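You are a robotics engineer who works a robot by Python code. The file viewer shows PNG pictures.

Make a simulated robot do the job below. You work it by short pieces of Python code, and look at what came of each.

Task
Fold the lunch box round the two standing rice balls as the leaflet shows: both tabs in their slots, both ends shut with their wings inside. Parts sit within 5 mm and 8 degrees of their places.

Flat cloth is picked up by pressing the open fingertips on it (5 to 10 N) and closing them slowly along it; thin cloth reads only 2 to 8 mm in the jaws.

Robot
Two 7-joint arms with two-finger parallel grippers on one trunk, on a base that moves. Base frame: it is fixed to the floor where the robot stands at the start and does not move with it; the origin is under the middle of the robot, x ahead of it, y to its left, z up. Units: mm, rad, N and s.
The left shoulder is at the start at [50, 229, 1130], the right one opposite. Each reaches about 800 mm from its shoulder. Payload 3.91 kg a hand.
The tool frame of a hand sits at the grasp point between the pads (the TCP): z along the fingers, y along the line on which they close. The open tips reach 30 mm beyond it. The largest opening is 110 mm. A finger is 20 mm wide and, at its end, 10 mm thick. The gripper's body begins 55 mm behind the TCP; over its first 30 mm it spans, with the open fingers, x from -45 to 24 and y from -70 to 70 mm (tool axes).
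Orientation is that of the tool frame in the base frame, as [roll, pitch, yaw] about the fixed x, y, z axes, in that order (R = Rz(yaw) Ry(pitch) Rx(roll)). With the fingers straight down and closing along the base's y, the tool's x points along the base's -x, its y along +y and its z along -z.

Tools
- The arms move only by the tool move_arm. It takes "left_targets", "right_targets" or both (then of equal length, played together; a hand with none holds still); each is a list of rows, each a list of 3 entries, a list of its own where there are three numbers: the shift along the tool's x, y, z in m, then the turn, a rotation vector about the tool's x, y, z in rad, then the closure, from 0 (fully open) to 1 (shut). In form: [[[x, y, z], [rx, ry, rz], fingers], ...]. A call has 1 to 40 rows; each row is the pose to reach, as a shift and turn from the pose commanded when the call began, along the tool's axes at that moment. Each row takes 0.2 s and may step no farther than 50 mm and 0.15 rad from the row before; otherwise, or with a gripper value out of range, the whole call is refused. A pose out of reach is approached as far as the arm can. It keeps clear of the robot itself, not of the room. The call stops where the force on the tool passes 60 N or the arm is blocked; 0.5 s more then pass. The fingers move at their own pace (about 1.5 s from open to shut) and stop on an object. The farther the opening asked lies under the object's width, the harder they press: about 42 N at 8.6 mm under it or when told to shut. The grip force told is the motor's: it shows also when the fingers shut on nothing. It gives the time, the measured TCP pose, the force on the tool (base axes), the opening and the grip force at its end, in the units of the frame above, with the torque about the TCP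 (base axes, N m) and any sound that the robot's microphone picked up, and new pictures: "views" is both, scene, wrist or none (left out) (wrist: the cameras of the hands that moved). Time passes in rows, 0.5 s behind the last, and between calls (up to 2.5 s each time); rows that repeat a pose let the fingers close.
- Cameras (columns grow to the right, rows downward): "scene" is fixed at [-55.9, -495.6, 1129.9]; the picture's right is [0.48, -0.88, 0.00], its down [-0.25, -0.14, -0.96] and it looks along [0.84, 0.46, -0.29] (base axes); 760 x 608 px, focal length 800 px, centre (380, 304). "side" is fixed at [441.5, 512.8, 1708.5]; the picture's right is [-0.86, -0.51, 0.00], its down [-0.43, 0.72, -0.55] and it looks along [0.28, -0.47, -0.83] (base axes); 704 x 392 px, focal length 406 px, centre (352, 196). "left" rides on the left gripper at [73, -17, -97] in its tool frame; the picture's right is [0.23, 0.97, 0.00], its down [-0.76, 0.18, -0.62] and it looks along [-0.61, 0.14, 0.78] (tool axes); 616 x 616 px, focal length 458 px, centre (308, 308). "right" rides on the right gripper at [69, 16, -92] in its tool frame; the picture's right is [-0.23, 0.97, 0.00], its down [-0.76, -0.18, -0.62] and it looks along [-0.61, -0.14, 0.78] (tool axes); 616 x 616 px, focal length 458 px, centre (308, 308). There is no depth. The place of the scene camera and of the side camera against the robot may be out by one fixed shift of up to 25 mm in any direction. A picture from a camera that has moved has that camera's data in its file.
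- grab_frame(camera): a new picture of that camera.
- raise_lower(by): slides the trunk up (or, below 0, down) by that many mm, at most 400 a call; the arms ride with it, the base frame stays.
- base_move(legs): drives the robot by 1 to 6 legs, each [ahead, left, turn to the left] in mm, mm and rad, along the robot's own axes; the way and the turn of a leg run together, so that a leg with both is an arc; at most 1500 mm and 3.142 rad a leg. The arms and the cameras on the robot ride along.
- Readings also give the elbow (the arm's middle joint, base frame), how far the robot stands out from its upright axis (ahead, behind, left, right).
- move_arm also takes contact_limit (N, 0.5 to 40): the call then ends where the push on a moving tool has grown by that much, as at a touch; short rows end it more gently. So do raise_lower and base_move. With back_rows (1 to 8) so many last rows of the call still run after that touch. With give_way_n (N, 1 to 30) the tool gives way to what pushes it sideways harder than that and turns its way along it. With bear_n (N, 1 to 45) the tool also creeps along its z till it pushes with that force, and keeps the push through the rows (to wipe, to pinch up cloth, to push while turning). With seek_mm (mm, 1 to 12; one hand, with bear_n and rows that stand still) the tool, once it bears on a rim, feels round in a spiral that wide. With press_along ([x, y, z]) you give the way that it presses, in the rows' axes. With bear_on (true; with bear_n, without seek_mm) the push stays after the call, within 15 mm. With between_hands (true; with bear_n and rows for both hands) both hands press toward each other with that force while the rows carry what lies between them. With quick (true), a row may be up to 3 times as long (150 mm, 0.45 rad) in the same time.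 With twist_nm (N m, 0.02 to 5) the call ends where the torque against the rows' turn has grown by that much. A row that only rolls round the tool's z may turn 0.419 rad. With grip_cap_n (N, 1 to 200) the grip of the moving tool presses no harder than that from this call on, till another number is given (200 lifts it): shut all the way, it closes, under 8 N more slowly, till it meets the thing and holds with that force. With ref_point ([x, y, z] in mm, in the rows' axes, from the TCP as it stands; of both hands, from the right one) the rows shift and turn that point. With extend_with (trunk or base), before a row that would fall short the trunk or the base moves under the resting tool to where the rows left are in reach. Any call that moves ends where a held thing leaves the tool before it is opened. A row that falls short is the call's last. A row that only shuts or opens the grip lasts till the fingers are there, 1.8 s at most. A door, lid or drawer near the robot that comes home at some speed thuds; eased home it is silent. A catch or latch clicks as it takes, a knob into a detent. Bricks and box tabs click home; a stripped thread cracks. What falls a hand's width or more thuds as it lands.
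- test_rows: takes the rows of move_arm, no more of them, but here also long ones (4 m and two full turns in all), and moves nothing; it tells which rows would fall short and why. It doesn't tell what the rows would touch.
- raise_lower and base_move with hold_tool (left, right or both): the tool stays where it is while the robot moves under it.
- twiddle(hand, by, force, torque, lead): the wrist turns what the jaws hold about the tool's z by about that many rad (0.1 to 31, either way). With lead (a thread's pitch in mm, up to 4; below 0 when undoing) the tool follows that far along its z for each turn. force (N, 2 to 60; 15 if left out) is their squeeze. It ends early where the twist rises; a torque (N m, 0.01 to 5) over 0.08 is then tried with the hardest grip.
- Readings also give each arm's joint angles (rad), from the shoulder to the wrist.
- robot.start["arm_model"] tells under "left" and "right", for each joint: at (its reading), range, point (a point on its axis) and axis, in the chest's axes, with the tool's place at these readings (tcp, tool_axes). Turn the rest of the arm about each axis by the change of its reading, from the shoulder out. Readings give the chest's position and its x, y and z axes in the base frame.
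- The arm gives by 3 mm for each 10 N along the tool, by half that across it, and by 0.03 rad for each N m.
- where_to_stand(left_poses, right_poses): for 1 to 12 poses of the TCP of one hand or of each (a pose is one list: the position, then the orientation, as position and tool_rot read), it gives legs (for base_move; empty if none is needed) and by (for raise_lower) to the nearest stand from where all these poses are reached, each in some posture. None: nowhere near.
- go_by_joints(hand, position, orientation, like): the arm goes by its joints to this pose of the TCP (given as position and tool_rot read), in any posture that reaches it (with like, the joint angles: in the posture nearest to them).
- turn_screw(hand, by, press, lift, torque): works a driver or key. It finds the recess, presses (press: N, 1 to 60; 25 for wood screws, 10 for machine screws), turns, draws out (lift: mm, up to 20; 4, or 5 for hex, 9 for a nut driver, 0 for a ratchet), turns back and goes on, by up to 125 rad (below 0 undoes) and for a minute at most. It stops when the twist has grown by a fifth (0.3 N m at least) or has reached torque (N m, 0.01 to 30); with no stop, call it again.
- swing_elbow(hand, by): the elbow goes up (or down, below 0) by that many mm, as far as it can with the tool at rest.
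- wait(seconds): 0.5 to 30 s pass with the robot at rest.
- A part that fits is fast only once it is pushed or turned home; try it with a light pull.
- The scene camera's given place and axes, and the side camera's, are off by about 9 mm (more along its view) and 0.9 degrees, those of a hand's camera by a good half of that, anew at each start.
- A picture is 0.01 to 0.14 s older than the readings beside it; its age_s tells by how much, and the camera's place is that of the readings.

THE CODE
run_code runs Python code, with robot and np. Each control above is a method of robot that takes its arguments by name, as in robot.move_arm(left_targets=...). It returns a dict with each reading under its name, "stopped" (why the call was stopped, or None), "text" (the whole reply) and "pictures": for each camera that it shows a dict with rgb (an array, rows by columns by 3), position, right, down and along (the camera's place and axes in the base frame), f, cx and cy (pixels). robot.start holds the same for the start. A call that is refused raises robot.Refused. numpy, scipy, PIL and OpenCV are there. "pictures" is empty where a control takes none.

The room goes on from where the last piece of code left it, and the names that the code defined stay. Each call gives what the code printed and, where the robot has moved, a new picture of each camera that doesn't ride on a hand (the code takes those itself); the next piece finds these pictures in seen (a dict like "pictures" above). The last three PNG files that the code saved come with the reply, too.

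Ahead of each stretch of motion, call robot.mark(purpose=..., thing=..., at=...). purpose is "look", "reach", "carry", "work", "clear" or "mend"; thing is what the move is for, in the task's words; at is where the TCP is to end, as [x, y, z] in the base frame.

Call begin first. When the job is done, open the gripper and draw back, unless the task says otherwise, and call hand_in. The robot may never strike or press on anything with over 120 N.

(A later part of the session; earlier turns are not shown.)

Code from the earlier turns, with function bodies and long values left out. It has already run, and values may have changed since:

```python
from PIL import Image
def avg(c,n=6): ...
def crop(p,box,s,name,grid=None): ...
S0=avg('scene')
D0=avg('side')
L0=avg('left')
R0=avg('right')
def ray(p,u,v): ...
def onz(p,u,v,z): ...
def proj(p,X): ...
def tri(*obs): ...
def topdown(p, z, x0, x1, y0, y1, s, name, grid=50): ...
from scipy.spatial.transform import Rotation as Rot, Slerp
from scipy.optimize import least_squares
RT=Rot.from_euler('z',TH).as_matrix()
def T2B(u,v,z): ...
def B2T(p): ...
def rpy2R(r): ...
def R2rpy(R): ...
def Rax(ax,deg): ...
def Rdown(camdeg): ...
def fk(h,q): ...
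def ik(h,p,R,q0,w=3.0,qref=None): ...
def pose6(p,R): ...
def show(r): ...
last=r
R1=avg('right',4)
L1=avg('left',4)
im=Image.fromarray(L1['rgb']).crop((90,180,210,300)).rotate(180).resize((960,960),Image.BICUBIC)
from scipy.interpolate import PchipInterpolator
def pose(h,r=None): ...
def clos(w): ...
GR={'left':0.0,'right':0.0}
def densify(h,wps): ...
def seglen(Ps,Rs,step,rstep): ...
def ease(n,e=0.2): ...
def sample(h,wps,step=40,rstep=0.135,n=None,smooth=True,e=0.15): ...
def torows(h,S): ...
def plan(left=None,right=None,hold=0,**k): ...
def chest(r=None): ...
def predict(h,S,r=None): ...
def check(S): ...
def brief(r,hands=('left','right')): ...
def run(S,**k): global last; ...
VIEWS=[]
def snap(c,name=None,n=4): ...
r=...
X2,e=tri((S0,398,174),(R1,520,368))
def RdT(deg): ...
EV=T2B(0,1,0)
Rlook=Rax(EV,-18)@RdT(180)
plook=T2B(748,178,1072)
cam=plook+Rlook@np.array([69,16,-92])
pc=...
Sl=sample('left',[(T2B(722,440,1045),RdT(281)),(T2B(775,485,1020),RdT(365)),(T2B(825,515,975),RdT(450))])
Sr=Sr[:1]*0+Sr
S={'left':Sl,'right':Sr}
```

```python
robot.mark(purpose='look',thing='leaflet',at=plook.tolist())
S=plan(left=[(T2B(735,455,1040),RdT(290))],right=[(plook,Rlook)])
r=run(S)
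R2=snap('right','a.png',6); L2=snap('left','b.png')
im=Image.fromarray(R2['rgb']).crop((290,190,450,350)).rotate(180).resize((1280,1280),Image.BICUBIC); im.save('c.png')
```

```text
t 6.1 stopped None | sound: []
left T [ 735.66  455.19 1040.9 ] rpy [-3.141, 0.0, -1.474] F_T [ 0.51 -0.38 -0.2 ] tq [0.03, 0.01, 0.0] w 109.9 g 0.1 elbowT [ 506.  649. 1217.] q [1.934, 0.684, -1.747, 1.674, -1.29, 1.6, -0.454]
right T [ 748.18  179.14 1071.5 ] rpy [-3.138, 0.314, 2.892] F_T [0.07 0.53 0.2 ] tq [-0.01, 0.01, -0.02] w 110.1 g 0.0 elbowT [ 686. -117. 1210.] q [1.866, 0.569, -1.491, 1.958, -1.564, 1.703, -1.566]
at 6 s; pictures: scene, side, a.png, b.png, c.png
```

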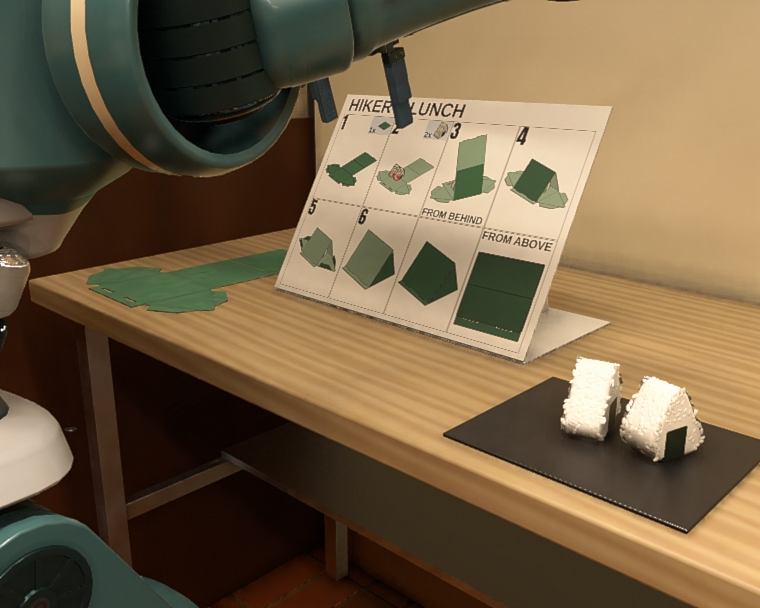

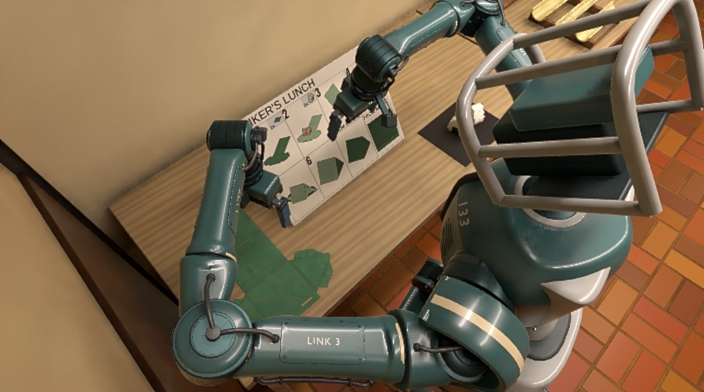

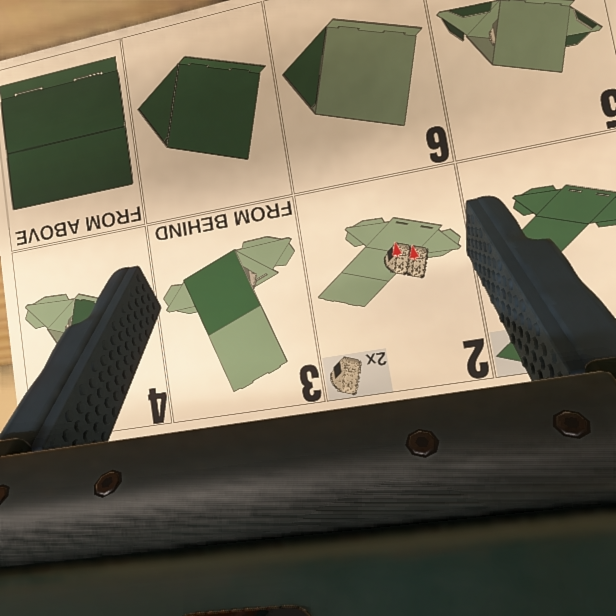

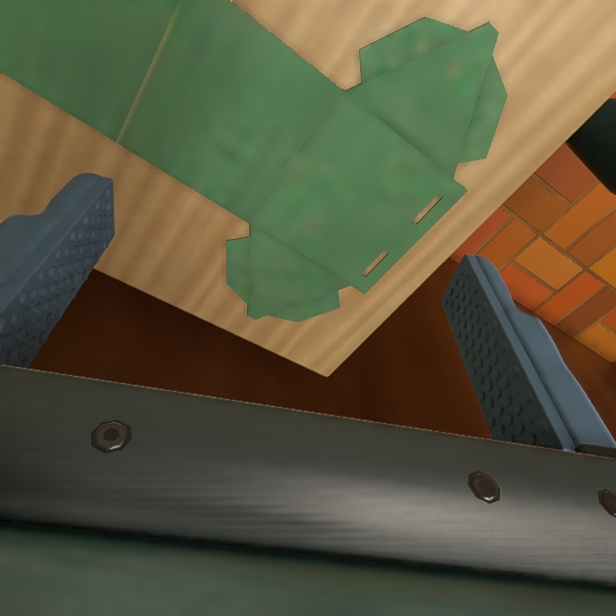

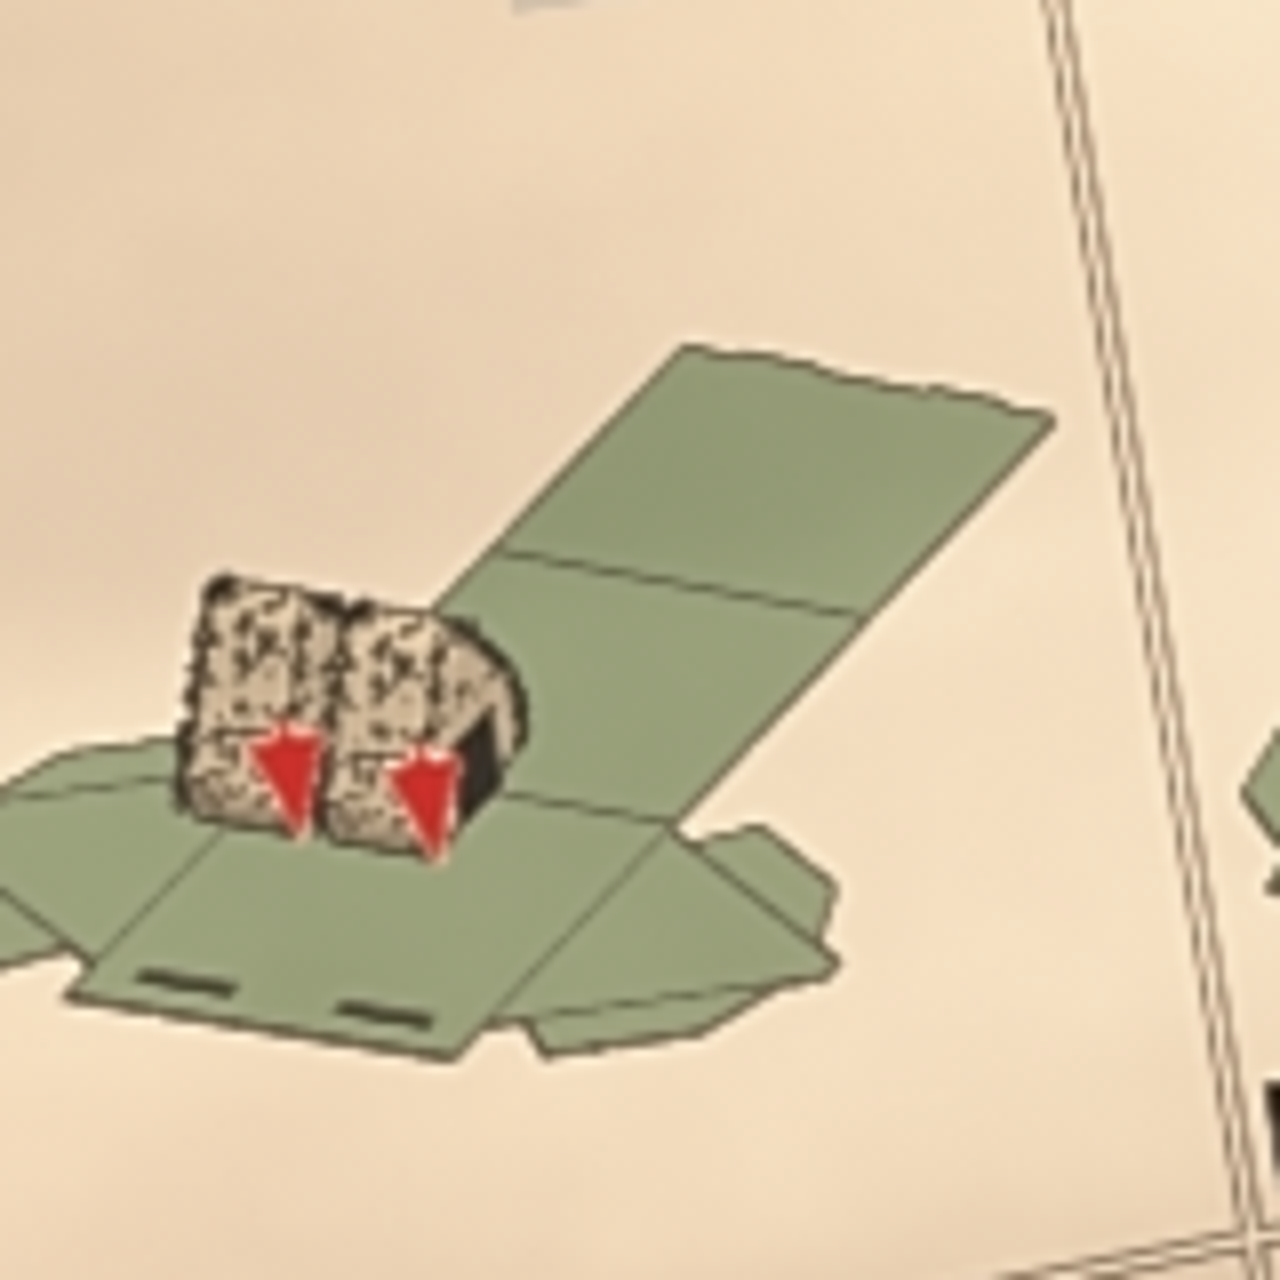

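```python
crop(L2,(200,0,530,390),3.4,'a.png',20)
def sheet(items,name,s=8,h=22):
    from PIL import ImageDraw
    cols=4; rows=(len(items)+cols-1)//cols; W=(2*h+1)*s
    out=Image.new('RGB',(cols*(W+4),rows*(W+4)),(255,255,255))
    for i,(p,u,v) in enumerate(items):
        u0,v0=int(round(u))-h,int(round(v))-h
        im=Image.fromarray(p['rgb']).crop((u0,v0,u0+2*h+1,v0+2*h+1)).resize((W,W),Image.BICUBIC); d=ImageDraw.Draw(im)
        X,Y=(u-u0+.5)*s,(v-v0+.5)*s
        for a,b in((-1,0),(1,0),(0,1),(0,-1)): d.line([(X+a*5,Y+b*5),(X+a*16,Y+b*16)],fill=(255,0,0))
        d.text((4,4),f'{i}: {u:.1f},{v:.1f}',fill=(255,255,0))
        out.paste(im,((i%cols)*(W+4),(i//cols)*(W+4)))
    out.save(name)
sheet([(L1,112,179),(L1,114,234),(L1,465,254),(L1,441,299),(R1,138,266),(R1,161,307),(R1,466,201),(R1,467,251)],'b.png',s=7)
def tcam(p,X): return proj(p,p['tcp']+np.array(X)@p['R'].T)
for p in (L1,R1): print(tcam(p,[[10,-55,30],[-10,-55,30],[10,55,30],[-10,55,30]]))
```

```text
[[129.24 177.12]
 [129.99 236.19]
 [478.79 250.44]
 [453.   298.23]]
[[127.55 250.76]
 [155.04 300.35]
 [490.75 173.4 ]
 [489.78 235.16]]
at 6 s; pictures: a.png, b.png
```

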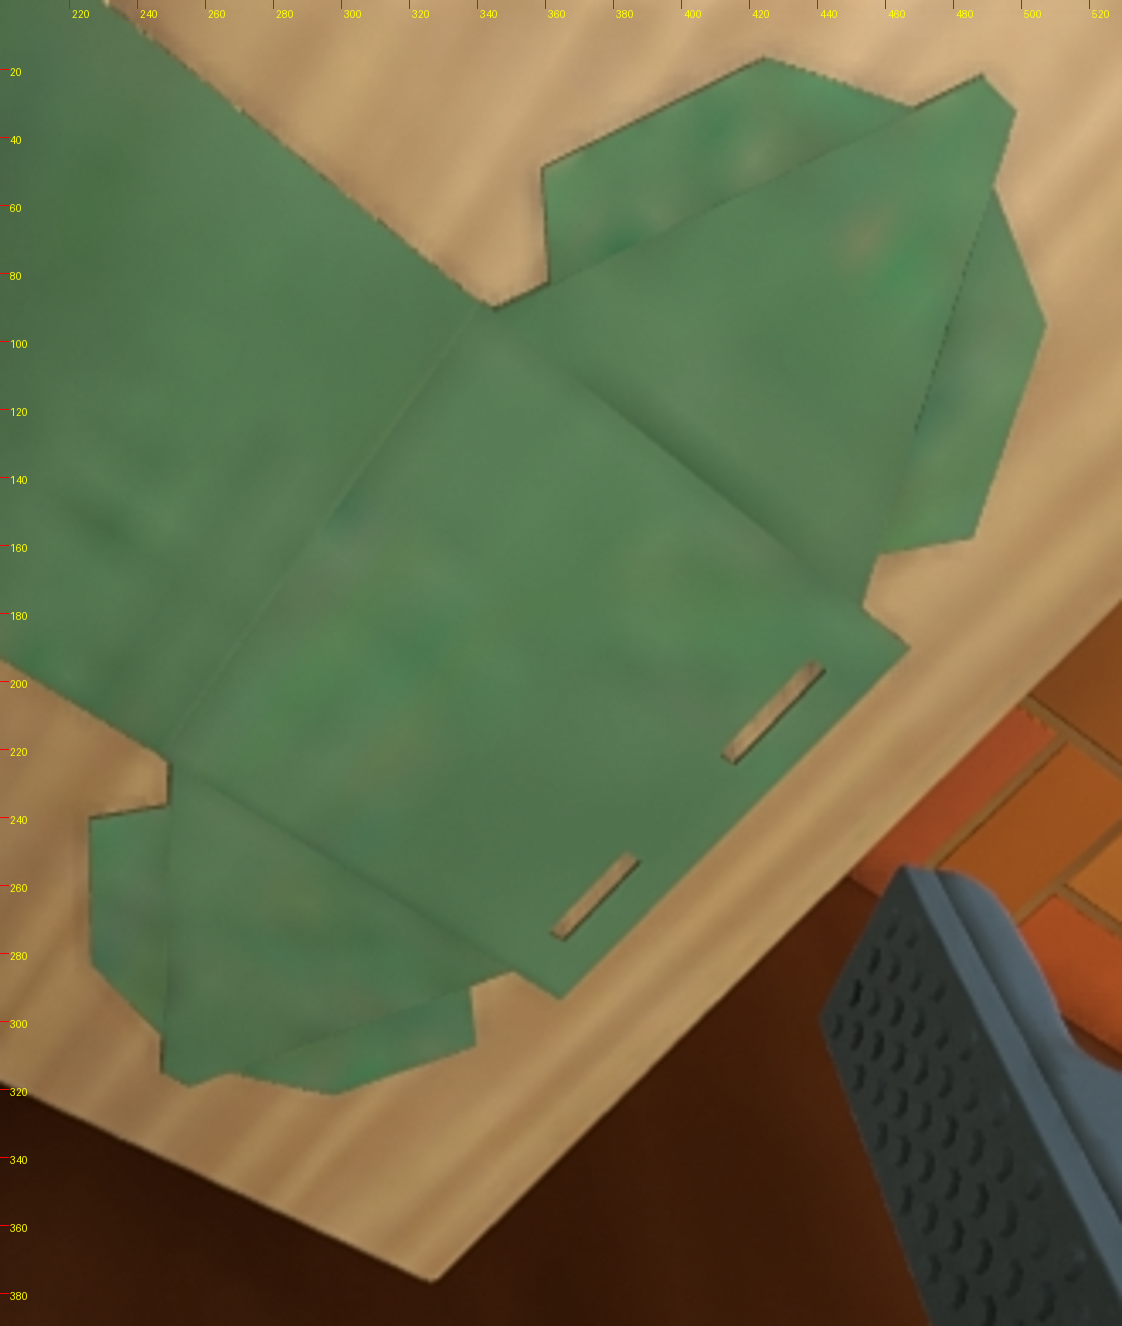

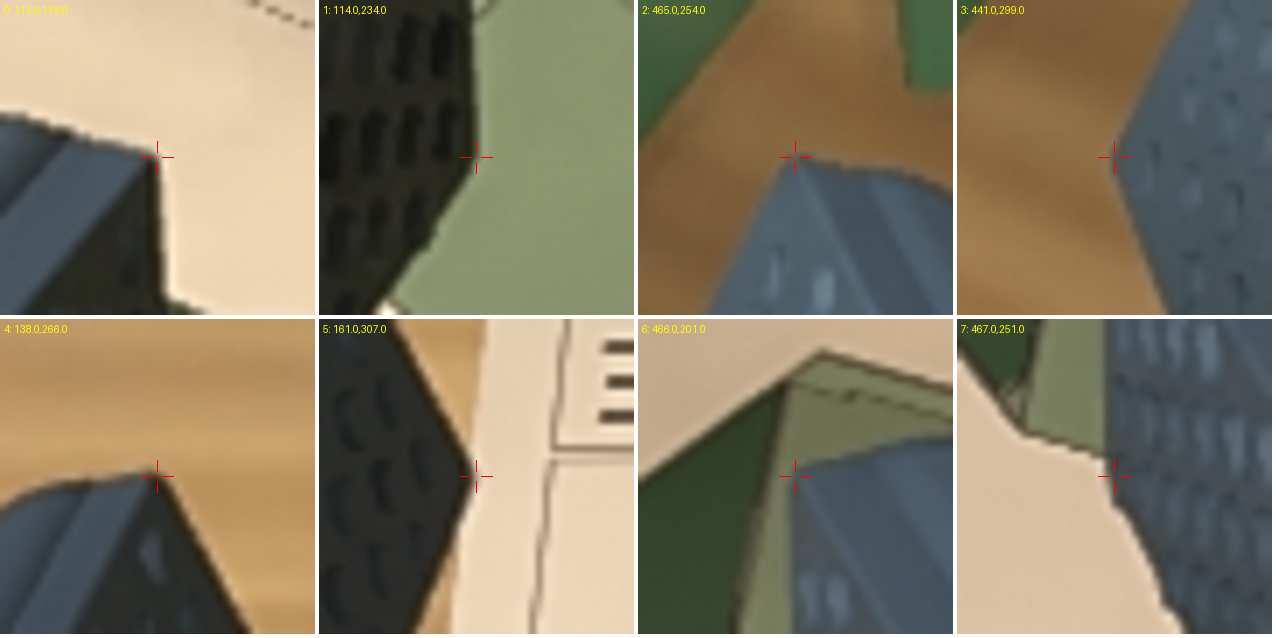

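```python
OBS=[]
def ob(p,d):
    for k,uv in d.items(): OBS.append((p,k,np.array(uv,float)))
ob(L1,dict(lipL=(577.3,87),nLf=(560.1,108.6),Lf0=(563.9,122.9),Lf1=(593.3,114.8),Lf2=(605.4,164.8),Lf3=(586.4,200.4),tLf=(589.5,211.7),tLb=(581.1,221.1),Lb3=(565.1,222),Lb2=(532.6,242.3),Lb1=(481.1,244.2),Lb0=(478.9,225.1),nLb=(464.8,225.1),BL=(335.4,383.3),BR=(231.7,345.8),nRb=(336.4,158.3),Rb0=(328.6,146.7),Rb1=(303.3,153.3),Rb2=(270.1,102.9),Rb3=(273.6,56.1),tRb=(262,37.9),tRf=(267.9,22.3),Rf3=(287.6,21.7),Rf0=(399.5,15.8),nRf=(418.9,14.5),leafBL=(227,192)))
ob(L2,dict(lipR=(467.4,190.1),lipL=(364.2,293.3),nLf=(350.7,285.4),Lf0=(338,290.1),Lf1=(339.5,307.1),Lf2=(298,321.6),Lf3=(267.1,315.4),tLf=(255.4,318.9),tLb=(246.6,314.8),Lb3=(246.6,303.6),Lb2=(226,282.7),Lb1=(225.7,239.8),Lb0=(248.3,236),nLb=(248.9,223.6),nRb=(345.1,89.8),Rb0=(360.7,82.1),Rb1=(358.6,48.6),Rb2=(424.5,16),Rb3=(468.3,30.7),tRb=(488.3,21),tRf=(498.6,32.1),Rf3=(491.9,54.8),Rf2=(507.4,94.8),Rf1=(485.7,157.7),Rf0=(457.7,162.4),nRf=(453.3,178)))
ob(L0,dict(lipR=(383.7,382.1),lipL=(467.3,417.5),nRf=(375.5,390.5),Rf0=(364.1,390.5),Rf1=(360.9,378.5),Rf2=(320.9,378.5),tRf=(289.7,389.7),tRb=(285.7,394.9),Lf1=(478.3,427.7)))
ob(S0,dict(lipL=(88,288),lipR=(131,306.5),nRb=(210,288.5),BL=(283,248.5),Rf1=(146,309.5),Rb1=(225,290.3),Rb2=(227,300),Lf1=(85.7,283),leafBL=(274,286.5),leafBR=(523,361),matNL=(443,433),matNR=(686,530),matFL=(552.5,376)))
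ob(D0,dict(lipL=(277,333.7),lipR=(320.2,296.4),nRb=(287.7,259.7),nLb=(245,293.8),BL=(195,230),BR=(236,202.3),Lf1=(265,339),Lf2=(245,343.7),Lb1=(233,298.5),Rb2=(311.7,247.7),Rf2=(332.5,270),Rf1=(327,286.3),leafBL=(293.7,225.3),matNL=(465,166.5),matNR=(510,125.5),matFL=(416.5,132.5)))
ob(R0,dict(matNL=(312.8,260),matNR=(99.7,253),matFL=(307,377.8),leafBR=(340,385)))
ob(R1,dict(matFL=(127,146),leafBR=(178,159),g34m=(301.2,301.8),g23m=(432.5,301.8),g34b=(300.8,163.2),g23b=(416.5,162.2),g12b=(532.8,160.8),gRm=(171.8,303.5)))
cand=[(R2,141,225),(R2,295,193.5),(R2,455,161),(R2,122,39),(R2,265,2),(S0,420.5,217),(S0,483,227.5),(S0,363,206.5),(S0,447.5,332),(S0,383.5,313),(S0,328,297.5),(L1,83,139.5),(L1,227,192),(R1,127,146),(R1,178,159),(S0,523,361)]
sheet(cand,'a.png',s=9,h=14)
```

```text
at 6 s; pictures: a.png
```

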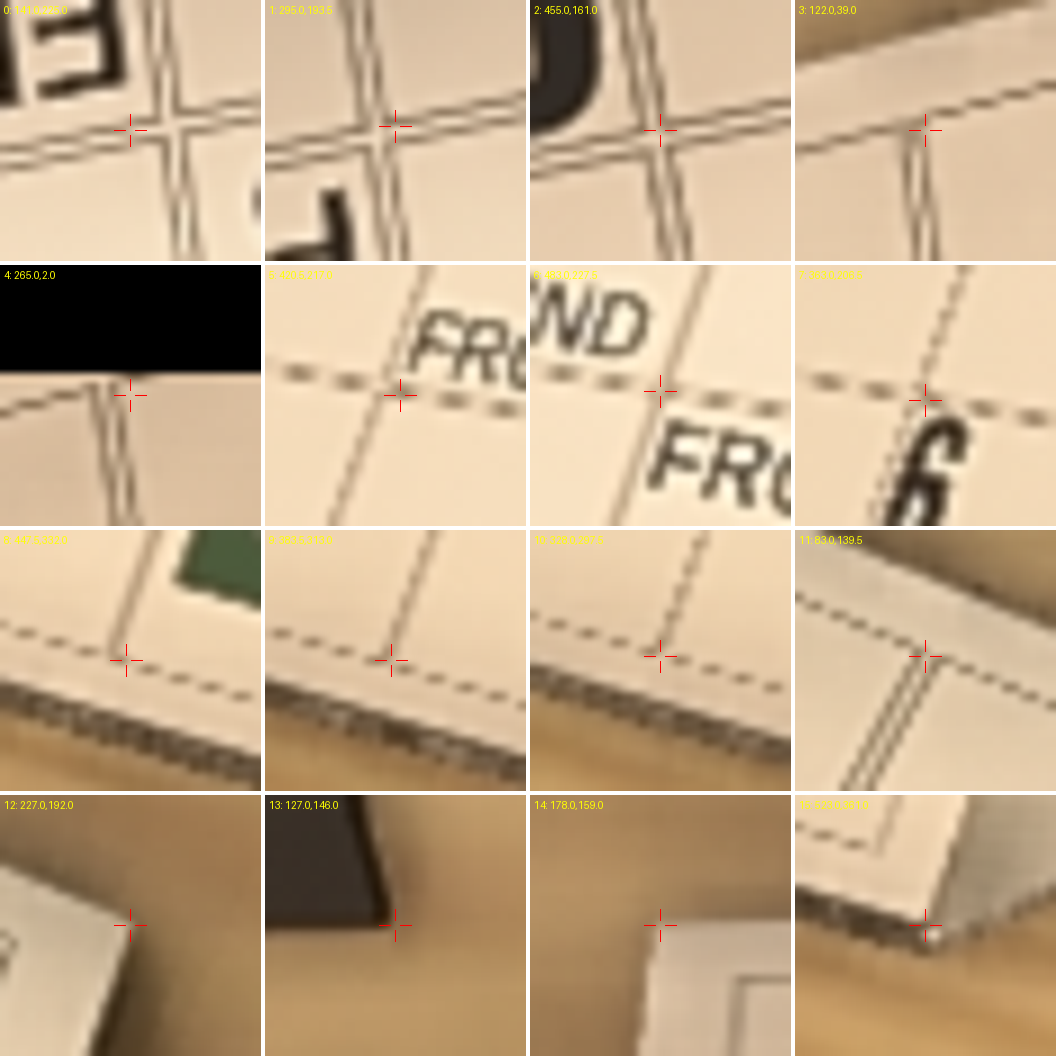

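```python
ob(R2,dict(g34m=(145.4,224.6),g23m=(293,195.1),g12m=(454.2,161.8),g34b=(120.6,38.6),g23b=(261.8,0.8)))
ob(S0,dict(g23m=(418.7,216.5),g34m=(482.7,227.7),g12m=(362.7,206.3),g34b=(445.8,331.7),g23b=(382.7,313),g12b=(327.7,297.3)))
ob(L1,dict(g12b=(83.3,138.8)))
FING={'left':[([10,-55,30],(112,179)),([-10,-55,30],(114,234)),([10,55,30],(465,254)),([-10,55,30],(441,299))],
      'right':[([10,-55,30],(138,265.5)),([-10,-55,30],(161,307)),([10,55,30],(465.5,200.5)),([-10,55,30],(466,250))]}
CAL={c:np.zeros(6) for c in('left','right','scene','side')}
def corr(p,cal=None):
    d=(cal or CAL)[p['cam']]; M=np.stack([p['right'],p['down'],p['along']],1)
    U,_,Vt=np.linalg.svd(M); M=U@Vt
    M2=M@Rot.from_rotvec(d[3:]).as_matrix(); q=dict(p); q['position']=p['position']+M@d[:3]; q['right'],q['down'],q['along']=M2.T; return q
def ba(verbose=True):
    global CAL,PT
    from collections import Counter
    cnt=Counter(k for _,k,_ in OBS); names=[k for k in cnt if cnt[k]>1]
    O=[o for o in OBS if cnt[o[1]]>1]; views=[]; 
    for p,_,_ in O:
        if not any(p is v for v in views): views.append(p)
    vi=[[i for i,v in enumerate(views) if v is p][0] for p,_,_ in O]; pi=[names.index(k) for _,k,_ in O]
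    X0=np.array([tri(*[(corr(p),*uv) for p,k2,uv in O if k2==k])[0] for k in names]); cams=list(CAL); nv=len(views)
    UV=np.array([o[2] for o in O]); vi=np.array(vi); pi=np.array(pi)
    def f(x):
        cal={c:x[6*i:6*i+6]*[1,1,1,.001,.001,.001] for i,c in enumerate(cams)}; dv=x[24:24+6*nv].reshape(nv,6); X=x[24+6*nv:].reshape(-1,3); res=np.zeros((len(O),2))
        for j,v in enumerate(views):
            q=corr(v,{v['cam']:cal[v['cam']]+dv[j]*[1,1,1,.001,.001,.001]}); m=vi==j; res[m]=(proj(q,X[pi[m]])-UV[m])/0.5
        fr=[]
        for h,p in(('left',L1),('right',R1)):
            q=corr(p,cal); fr+=[(tcam(q,[a])[0]-b)/3. for a,b in FING[h]]
        pr=[x[6*i:6*i+6]/([6,6,10,10,10,10] if c in('left','right') else [20,20,20,16,16,16]) for i,c in enumerate(cams)]
        return np.r_[res.ravel(),np.ravel(fr),np.ravel(pr),(dv/[.4,.4,.4,1,1,1]).ravel()]
    x0=np.r_[np.ravel([CAL[c]*[1,1,1,1000,1000,1000] for c in cams]),np.zeros(6*nv),X0.ravel()]
    s=least_squares(f,x0,loss='soft_l1',f_scale=2); x=s.x
    CAL={c:x[6*i:6*i+6]*[1,1,1,.001,.001,.001] for i,c in enumerate(cams)}; PT=dict(zip(names,x[24+6*nv:].reshape(-1,3)))
    r=s.fun[:2*len(O)].reshape(-1,2)*0.5
    if verbose:
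        print('rms px',np.sqrt((r**2).mean()).round(2),'finger res',(s.fun[2*len(O):2*len(O)+16]*3).round(1))
        for c in cams: print(c,CAL[c][:3],CAL[c][3:]*1000)
        print('view deltas',x[24:24+6*nv].reshape(nv,6).round(1).tolist())
        print('outliers',[(O[i][0]['cam'],O[i][1],r[i].round(1)) for i in range(len(O)) if np.abs(r[i]).max()>1.2])
ba()
for k,v in PT.items(): print(k,B2T(v).round(1))
```

```text
rms px 0.22 finger res [ 2.9  0.1  2.4  3.5 -2.6 -0.5 -3.3  1.6  3.7 -1.   4.2  1.2 -1.9 -0.3 -1.4  3.3]
left [ 4.34 -0.5  -1.34] [ 0.34  3.67 -5.06]
right [  2.62  -3.2  -17.16] [-0.68 -3.88 -7.78]
scene [-0.51  8.31  8.91] [-10.53  -6.68   2.1 ]
side [-6.52 -4.32 -2.03] [-10.44  -8.68   0.97]
view deltas [[0.2, -0.1, -0.2, 0.5, 0.2, 0.5], [-0.2, -0.5, 0.1, 1.1, -0.3, -0.8], [0.0, 0.3, -0.1, -1.4, 0.1, 0.2], [-0.0, 0.0, 0.0, -0.0, -0.0, 0.0], [-0.0, -0.0, -0.0, -0.0, -0.0, 0.0], [-0.2, 0.1, -0.1, -0.5, -0.5, 0.1], [0.3, 0.1, -0.2, -0.1, 1.1, -0.5], [-0.3, -0.5, 0.0, 0.8, -0.7, 0.2]]
outliers []
lipL [589.9 572.8 798.5]
nLf [606.2 571.9 799.6]
Lf0 [612.7 582.4 799.2]
Lf1 [599.3 598.1 798.6]
Lf2 [622.9 635.2 799.1]
Lf3 [651.8 644.7 799.3]
tLf [658.6 656.  797.9]
tLb [668.2 656.2 797.9]
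Lb3 [674.7 644.5 797.6]
Lb2 [702.  633.5 797.5]
Lb1 [722.9 593.6 797.3]
Lb0 [708.4 579.6 797.4]
nLb [713.6 568.7 797.5]
BL [940.7 559.3 796.3]
BR [936.6 434.  794.2]
nRb [708.1 441.6 798.1]
Rb0 [702.3 431.6 799.2]
Rb1 [715.5 416.4 798.5]
Rb2 [692.  379.2 798. ]
Rb3 [663.2 369.8 798.7]
tRb [656.4 358.9 798.5]
tRf [646.3 359.3 798.4]
Rf3 [640.5 370.8 799.6]
Rf0 [606.8 435.5 798.7]
nRf [600.8 446.5 798.8]
leafBL [769.2 373.  801.7]
lipR [584.7 447.4 798.7]
Rf2 [612.6 382.1 798.6]
Rf1 [591.8 421.3 798.6]
leafBR [765.9 -49.2 800.8]
matNL [577.  -91.1 799. ]
matNR [ 575.7 -310.7  799.1]
matFL [754.4 -92.5 799.2]
g34m [836.3  60.5 921.4]
g23m [838.2 162.1 920.9]
g34b [770.   60.5 807.3]
g23b [770.5 162.1 807.6]
g12b [771.6 263.1 807.5]
g12m [838.9 263.6 920.6]
at 6 s; pictures: none, as the robot has not moved
```

```python
cS,cD,cR0=corr(S0),corr(D0),corr(R0)
for nm,obs in {'b1 apex left':[(cS,579,359),(cR0,241,371)],'b1 apex right':[(cS,615,365),(cR0,211,374)],
               'b2 apex left':[(cS,648,378),(cR0,180,368)],'b2 apex right':[(cS,682,390),(cR0,149,361)]}.items():
    X,e=tri(*obs); print(nm,e,B2T(X))
print('nori2',[B2T(onz(cS,u,v,799.5)) for u,v in((664,458.5),(684,453))])
def ballpts(u,v,yaw,z0=799.5,W=76,H=68,T=35,r=14):
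    cs=[(W/2-r,r,-90,30),(0,H-r,30,150),(-W/2+r,r,150,270)]; P=[]
    for cx,cz,a0,a1 in cs:
        for a in np.radians(np.linspace(a0,a1,7)): P.append((cx+r*np.cos(a),cz+r*np.sin(a)))
    P=np.array(P); Rz=Rax([0,0,1],yaw); out=[]
    for s in(-1,1): out.append((np.c_[P[:,0],np.full(len(P),s*T/2),P[:,1]]@Rz.T+[u,v,z0])@RT.T)
    return out
def overlay(p,polys,box,s,name,col=(255,0,0)):
    from PIL import ImageDraw
    im=Image.fromarray(p['rgb']).crop(box); im=im.resize((int(im.width*s),int(im.height*s)),Image.BICUBIC); d=ImageDraw.Draw(im); q=corr(p)
    for P in polys:
        uv=(proj(q,P)-box[:2]+0.5)*s; d.line([tuple(x) for x in uv]+[tuple(uv[0])],fill=col)
    im.save(name)
polys=ballpts(690,-183,7)+ballpts(684,-246,-12)
overlay(S0,polys,(550,345,720,470),6,'a.png'); overlay(R0,polys,(135,295,265,390),7,'b.png'); overlay(D0,polys,(435,95,495,145),12,'c.png')
```

```text
b1 apex left [1.3, 1.3] [ 679.33 -163.31  859.5 ]
b1 apex right [1.1, 1.1] [ 683.54 -195.58  861.2 ]
b2 apex left [0.7, 0.7] [ 677.45 -228.35  859.9 ]
b2 apex right [0.4, 0.4] [ 669.08 -260.27  860.4 ]
nori2 [array([ 663.72, -254.49,  799.5 ]), array([ 684.12, -262.56,  799.5 ])]
at 6 s; pictures: a.png, b.png, c.png
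```

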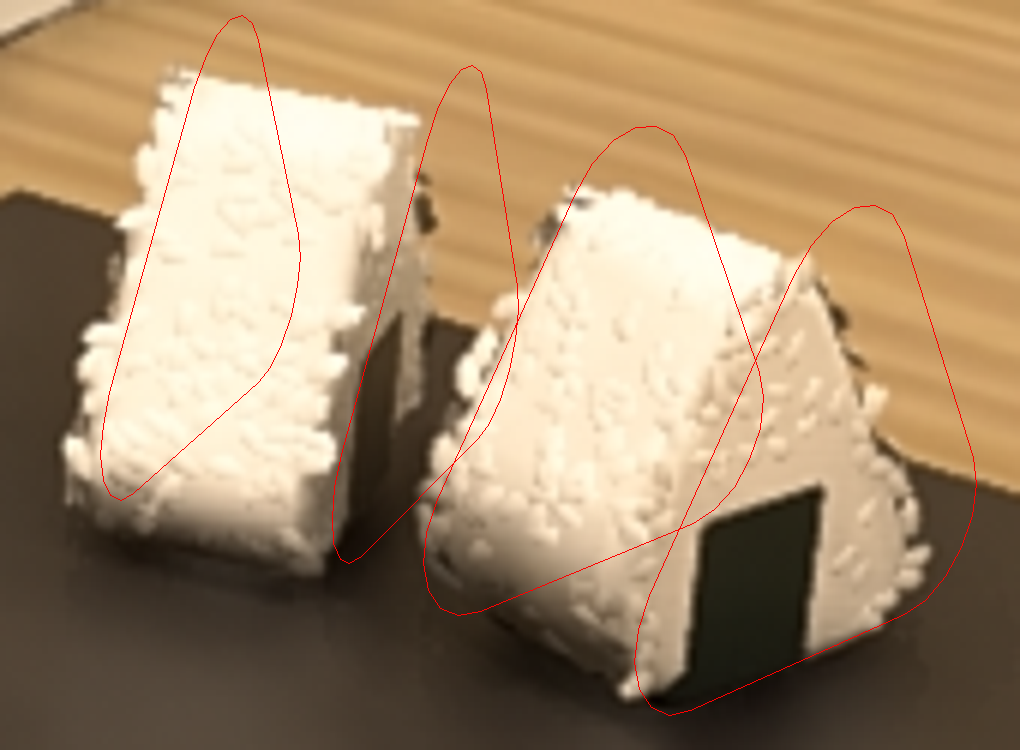

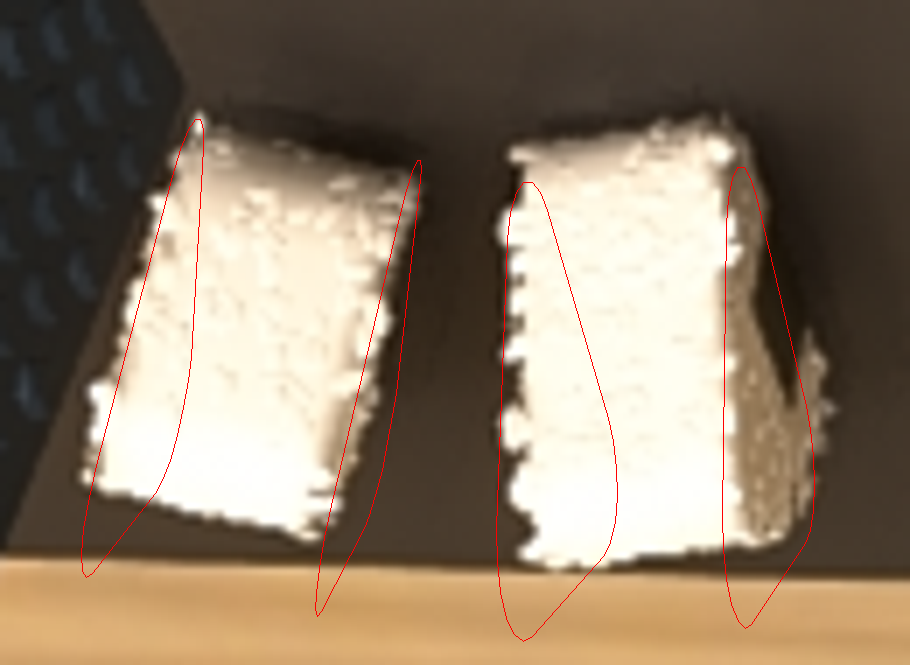

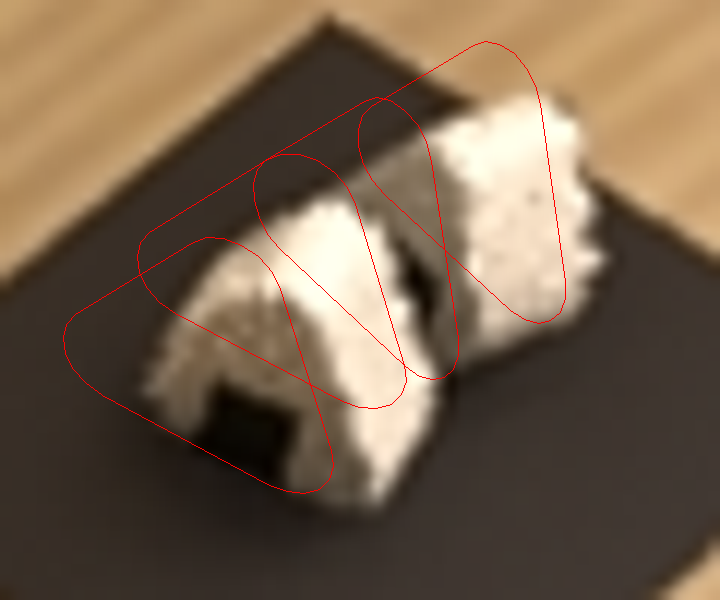

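```python
ZT=797.0; TILT=18
def ballgrasp(u,v,yaw,z0):
    Rz=Rax([0,0,1],yaw); ax=RT@Rz@np.array([1.,0,0]); R=Rax(ax,TILT)@RdT(90+yaw)
    return T2B(u,v,z0+13.5)-23.8*R[:,2],R
pg,Rg=ballgrasp(679,-180,7,799.5)
ppre=pg+np.array([0,0,75])+T2B(0,-10,0)
Rmid=Slerp([0,1],Rot.from_matrix([pose('right')[1],Rg]))(0.55).as_matrix()
S=plan(left=[(T2B(785,490,1010),RdT(370)),(T2B(835,520,960),RdT(448))],right=[(T2B(700,-40,1025),Rmid),(ppre,Rg)])
for h,s in S.items():
    o=predict(h,s); print(h,len(s),max(x[0][1] for x in o),o[-1],max(x[1] for x in o))
robot.mark(purpose='reach',thing='first rice ball',at=ppre.tolist())
r=run(S)
R3=snap('right','a.png'); L3=snap('left','b.png')
overlay(R3,ballpts(679,-180,7,W=66,H=60,T=34)+ballpts(676,-243,-15,W=66,H=60,T=34),(130,60,520,420),3,'c.png')
```

```text
left 24 649.3924765935299 (array([ 551.68,  609.42, 1196.13]), np.float64(2.103157811220718e-05), array([ 1.83,  0.5 , -2.01,  1.15, -1.23,  1.39,  1.9 ])) 6.209562784988477e-05
right 24 -124.97265933613811 (array([ 399.09, -334.66, 1125.81]), np.float64(1.6401930886298435e-05), array([ 1.6 ,  1.84, -1.73,  1.97, -1.32,  1.4 , -1.4 ])) 4.6347340204684514e-05
t 11.5 stopped None | sound: []
left T [835.7  519.28 960.  ] rpy [-3.137, -0.003, 1.284] F_T [-0.68  0.24 -0.5 ] tq [0.0, -0.01, -0.01] w 109.9 g 0.1 elbowT [ 551.  606. 1199.] q [1.838, 0.49, -2.016, 1.14, -1.222, 1.396, 1.901]
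right T [ 677.97 -196.82  910.4 ] rpy [-3.14, -0.323, 1.439] F_T [-0.24 -0.27  0.2 ] tq [0.0, 0.02, 0.02] w 110.1 g 0.0 elbowT [ 397. -335. 1128.] q [1.587, 1.848, -1.716, 1.97, -1.304, 1.395, -1.412]
at 12 s; pictures: scene, side, a.png, b.png, c.png
```

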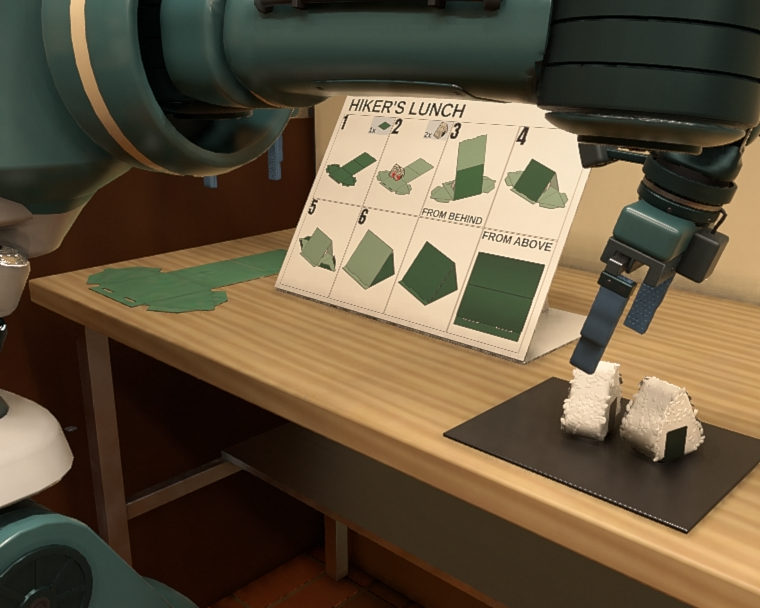

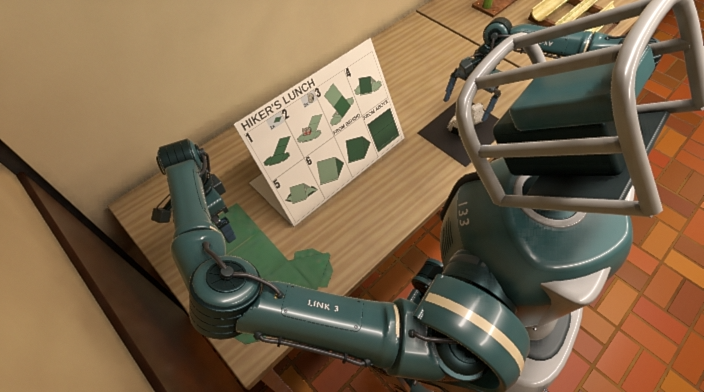

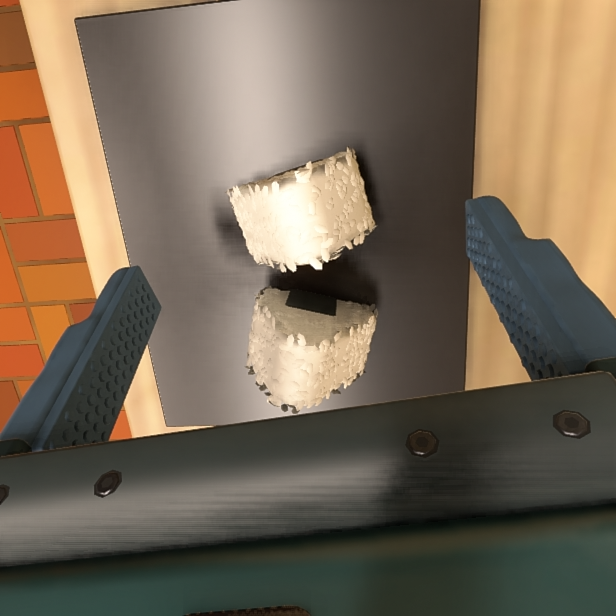

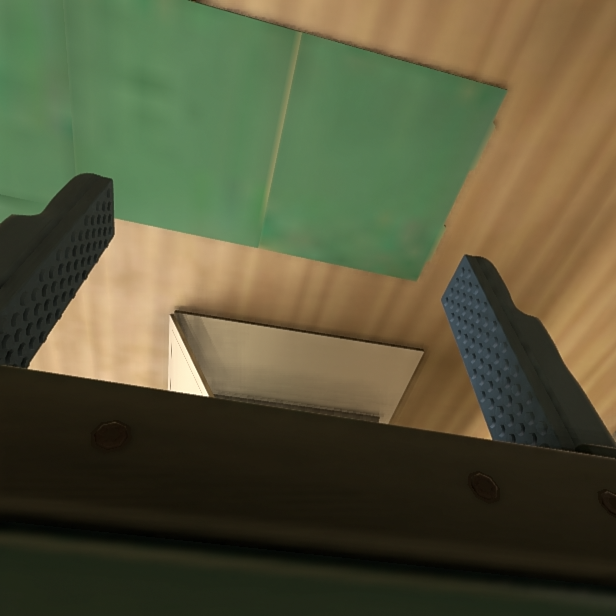

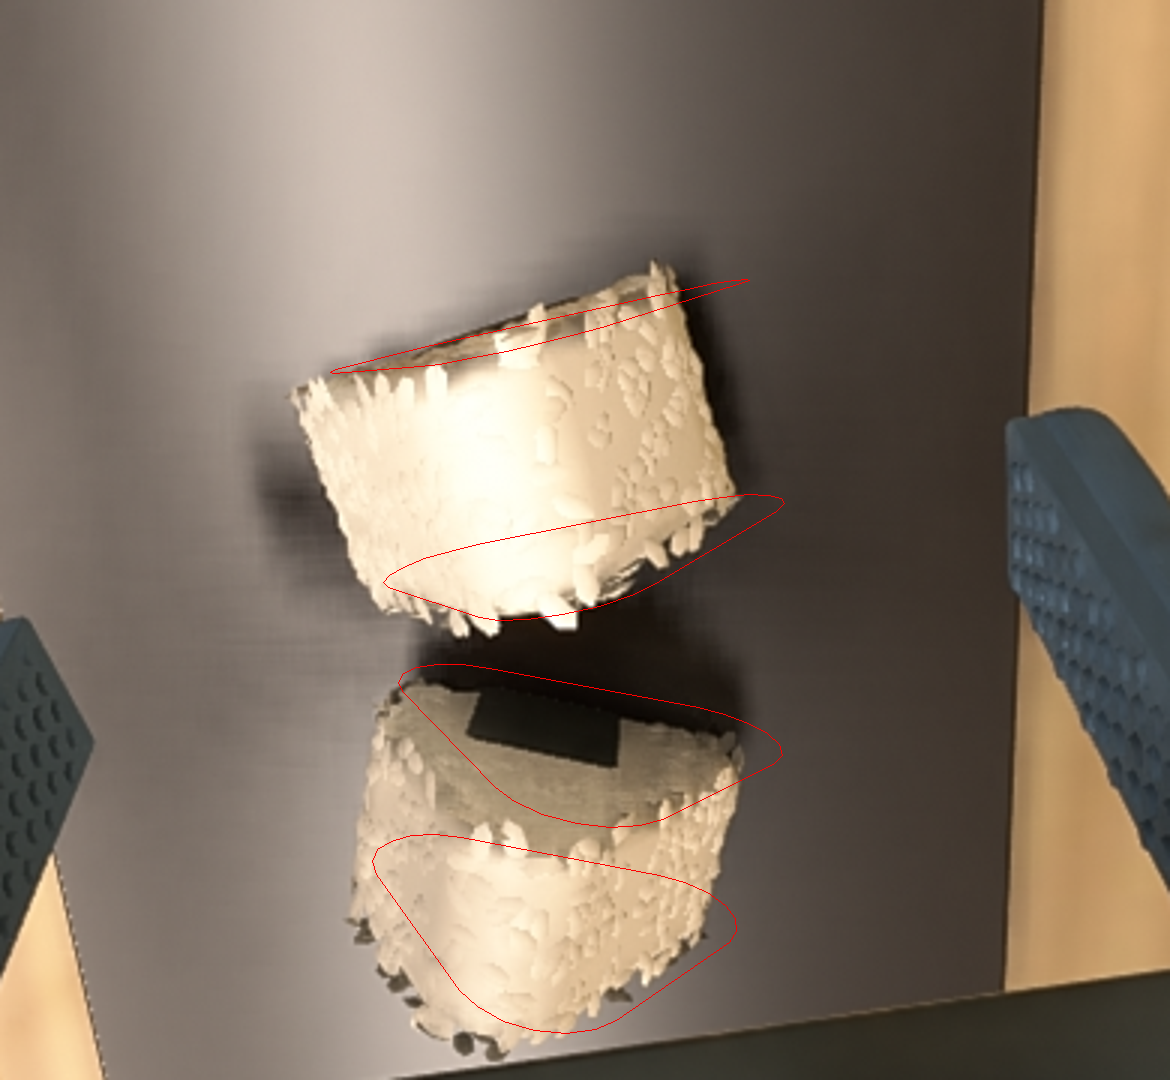

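```python
sheet([(R3,76,18),(R3,166,426),(L3,507,89),(L3,415,280),(L3,170,315),(L3,300,32),(L3,259.5,247.5),(L1,276,269.5),(L1,390,316.5),(L2,118,145),(R0,99.7,253),(R0,312.8,260)],'a.png',s=9,h=14)
crop(L3,(240,10,540,300),4,'b.png',20)
```

```text
at 12 s; pictures: a.png, b.png
```

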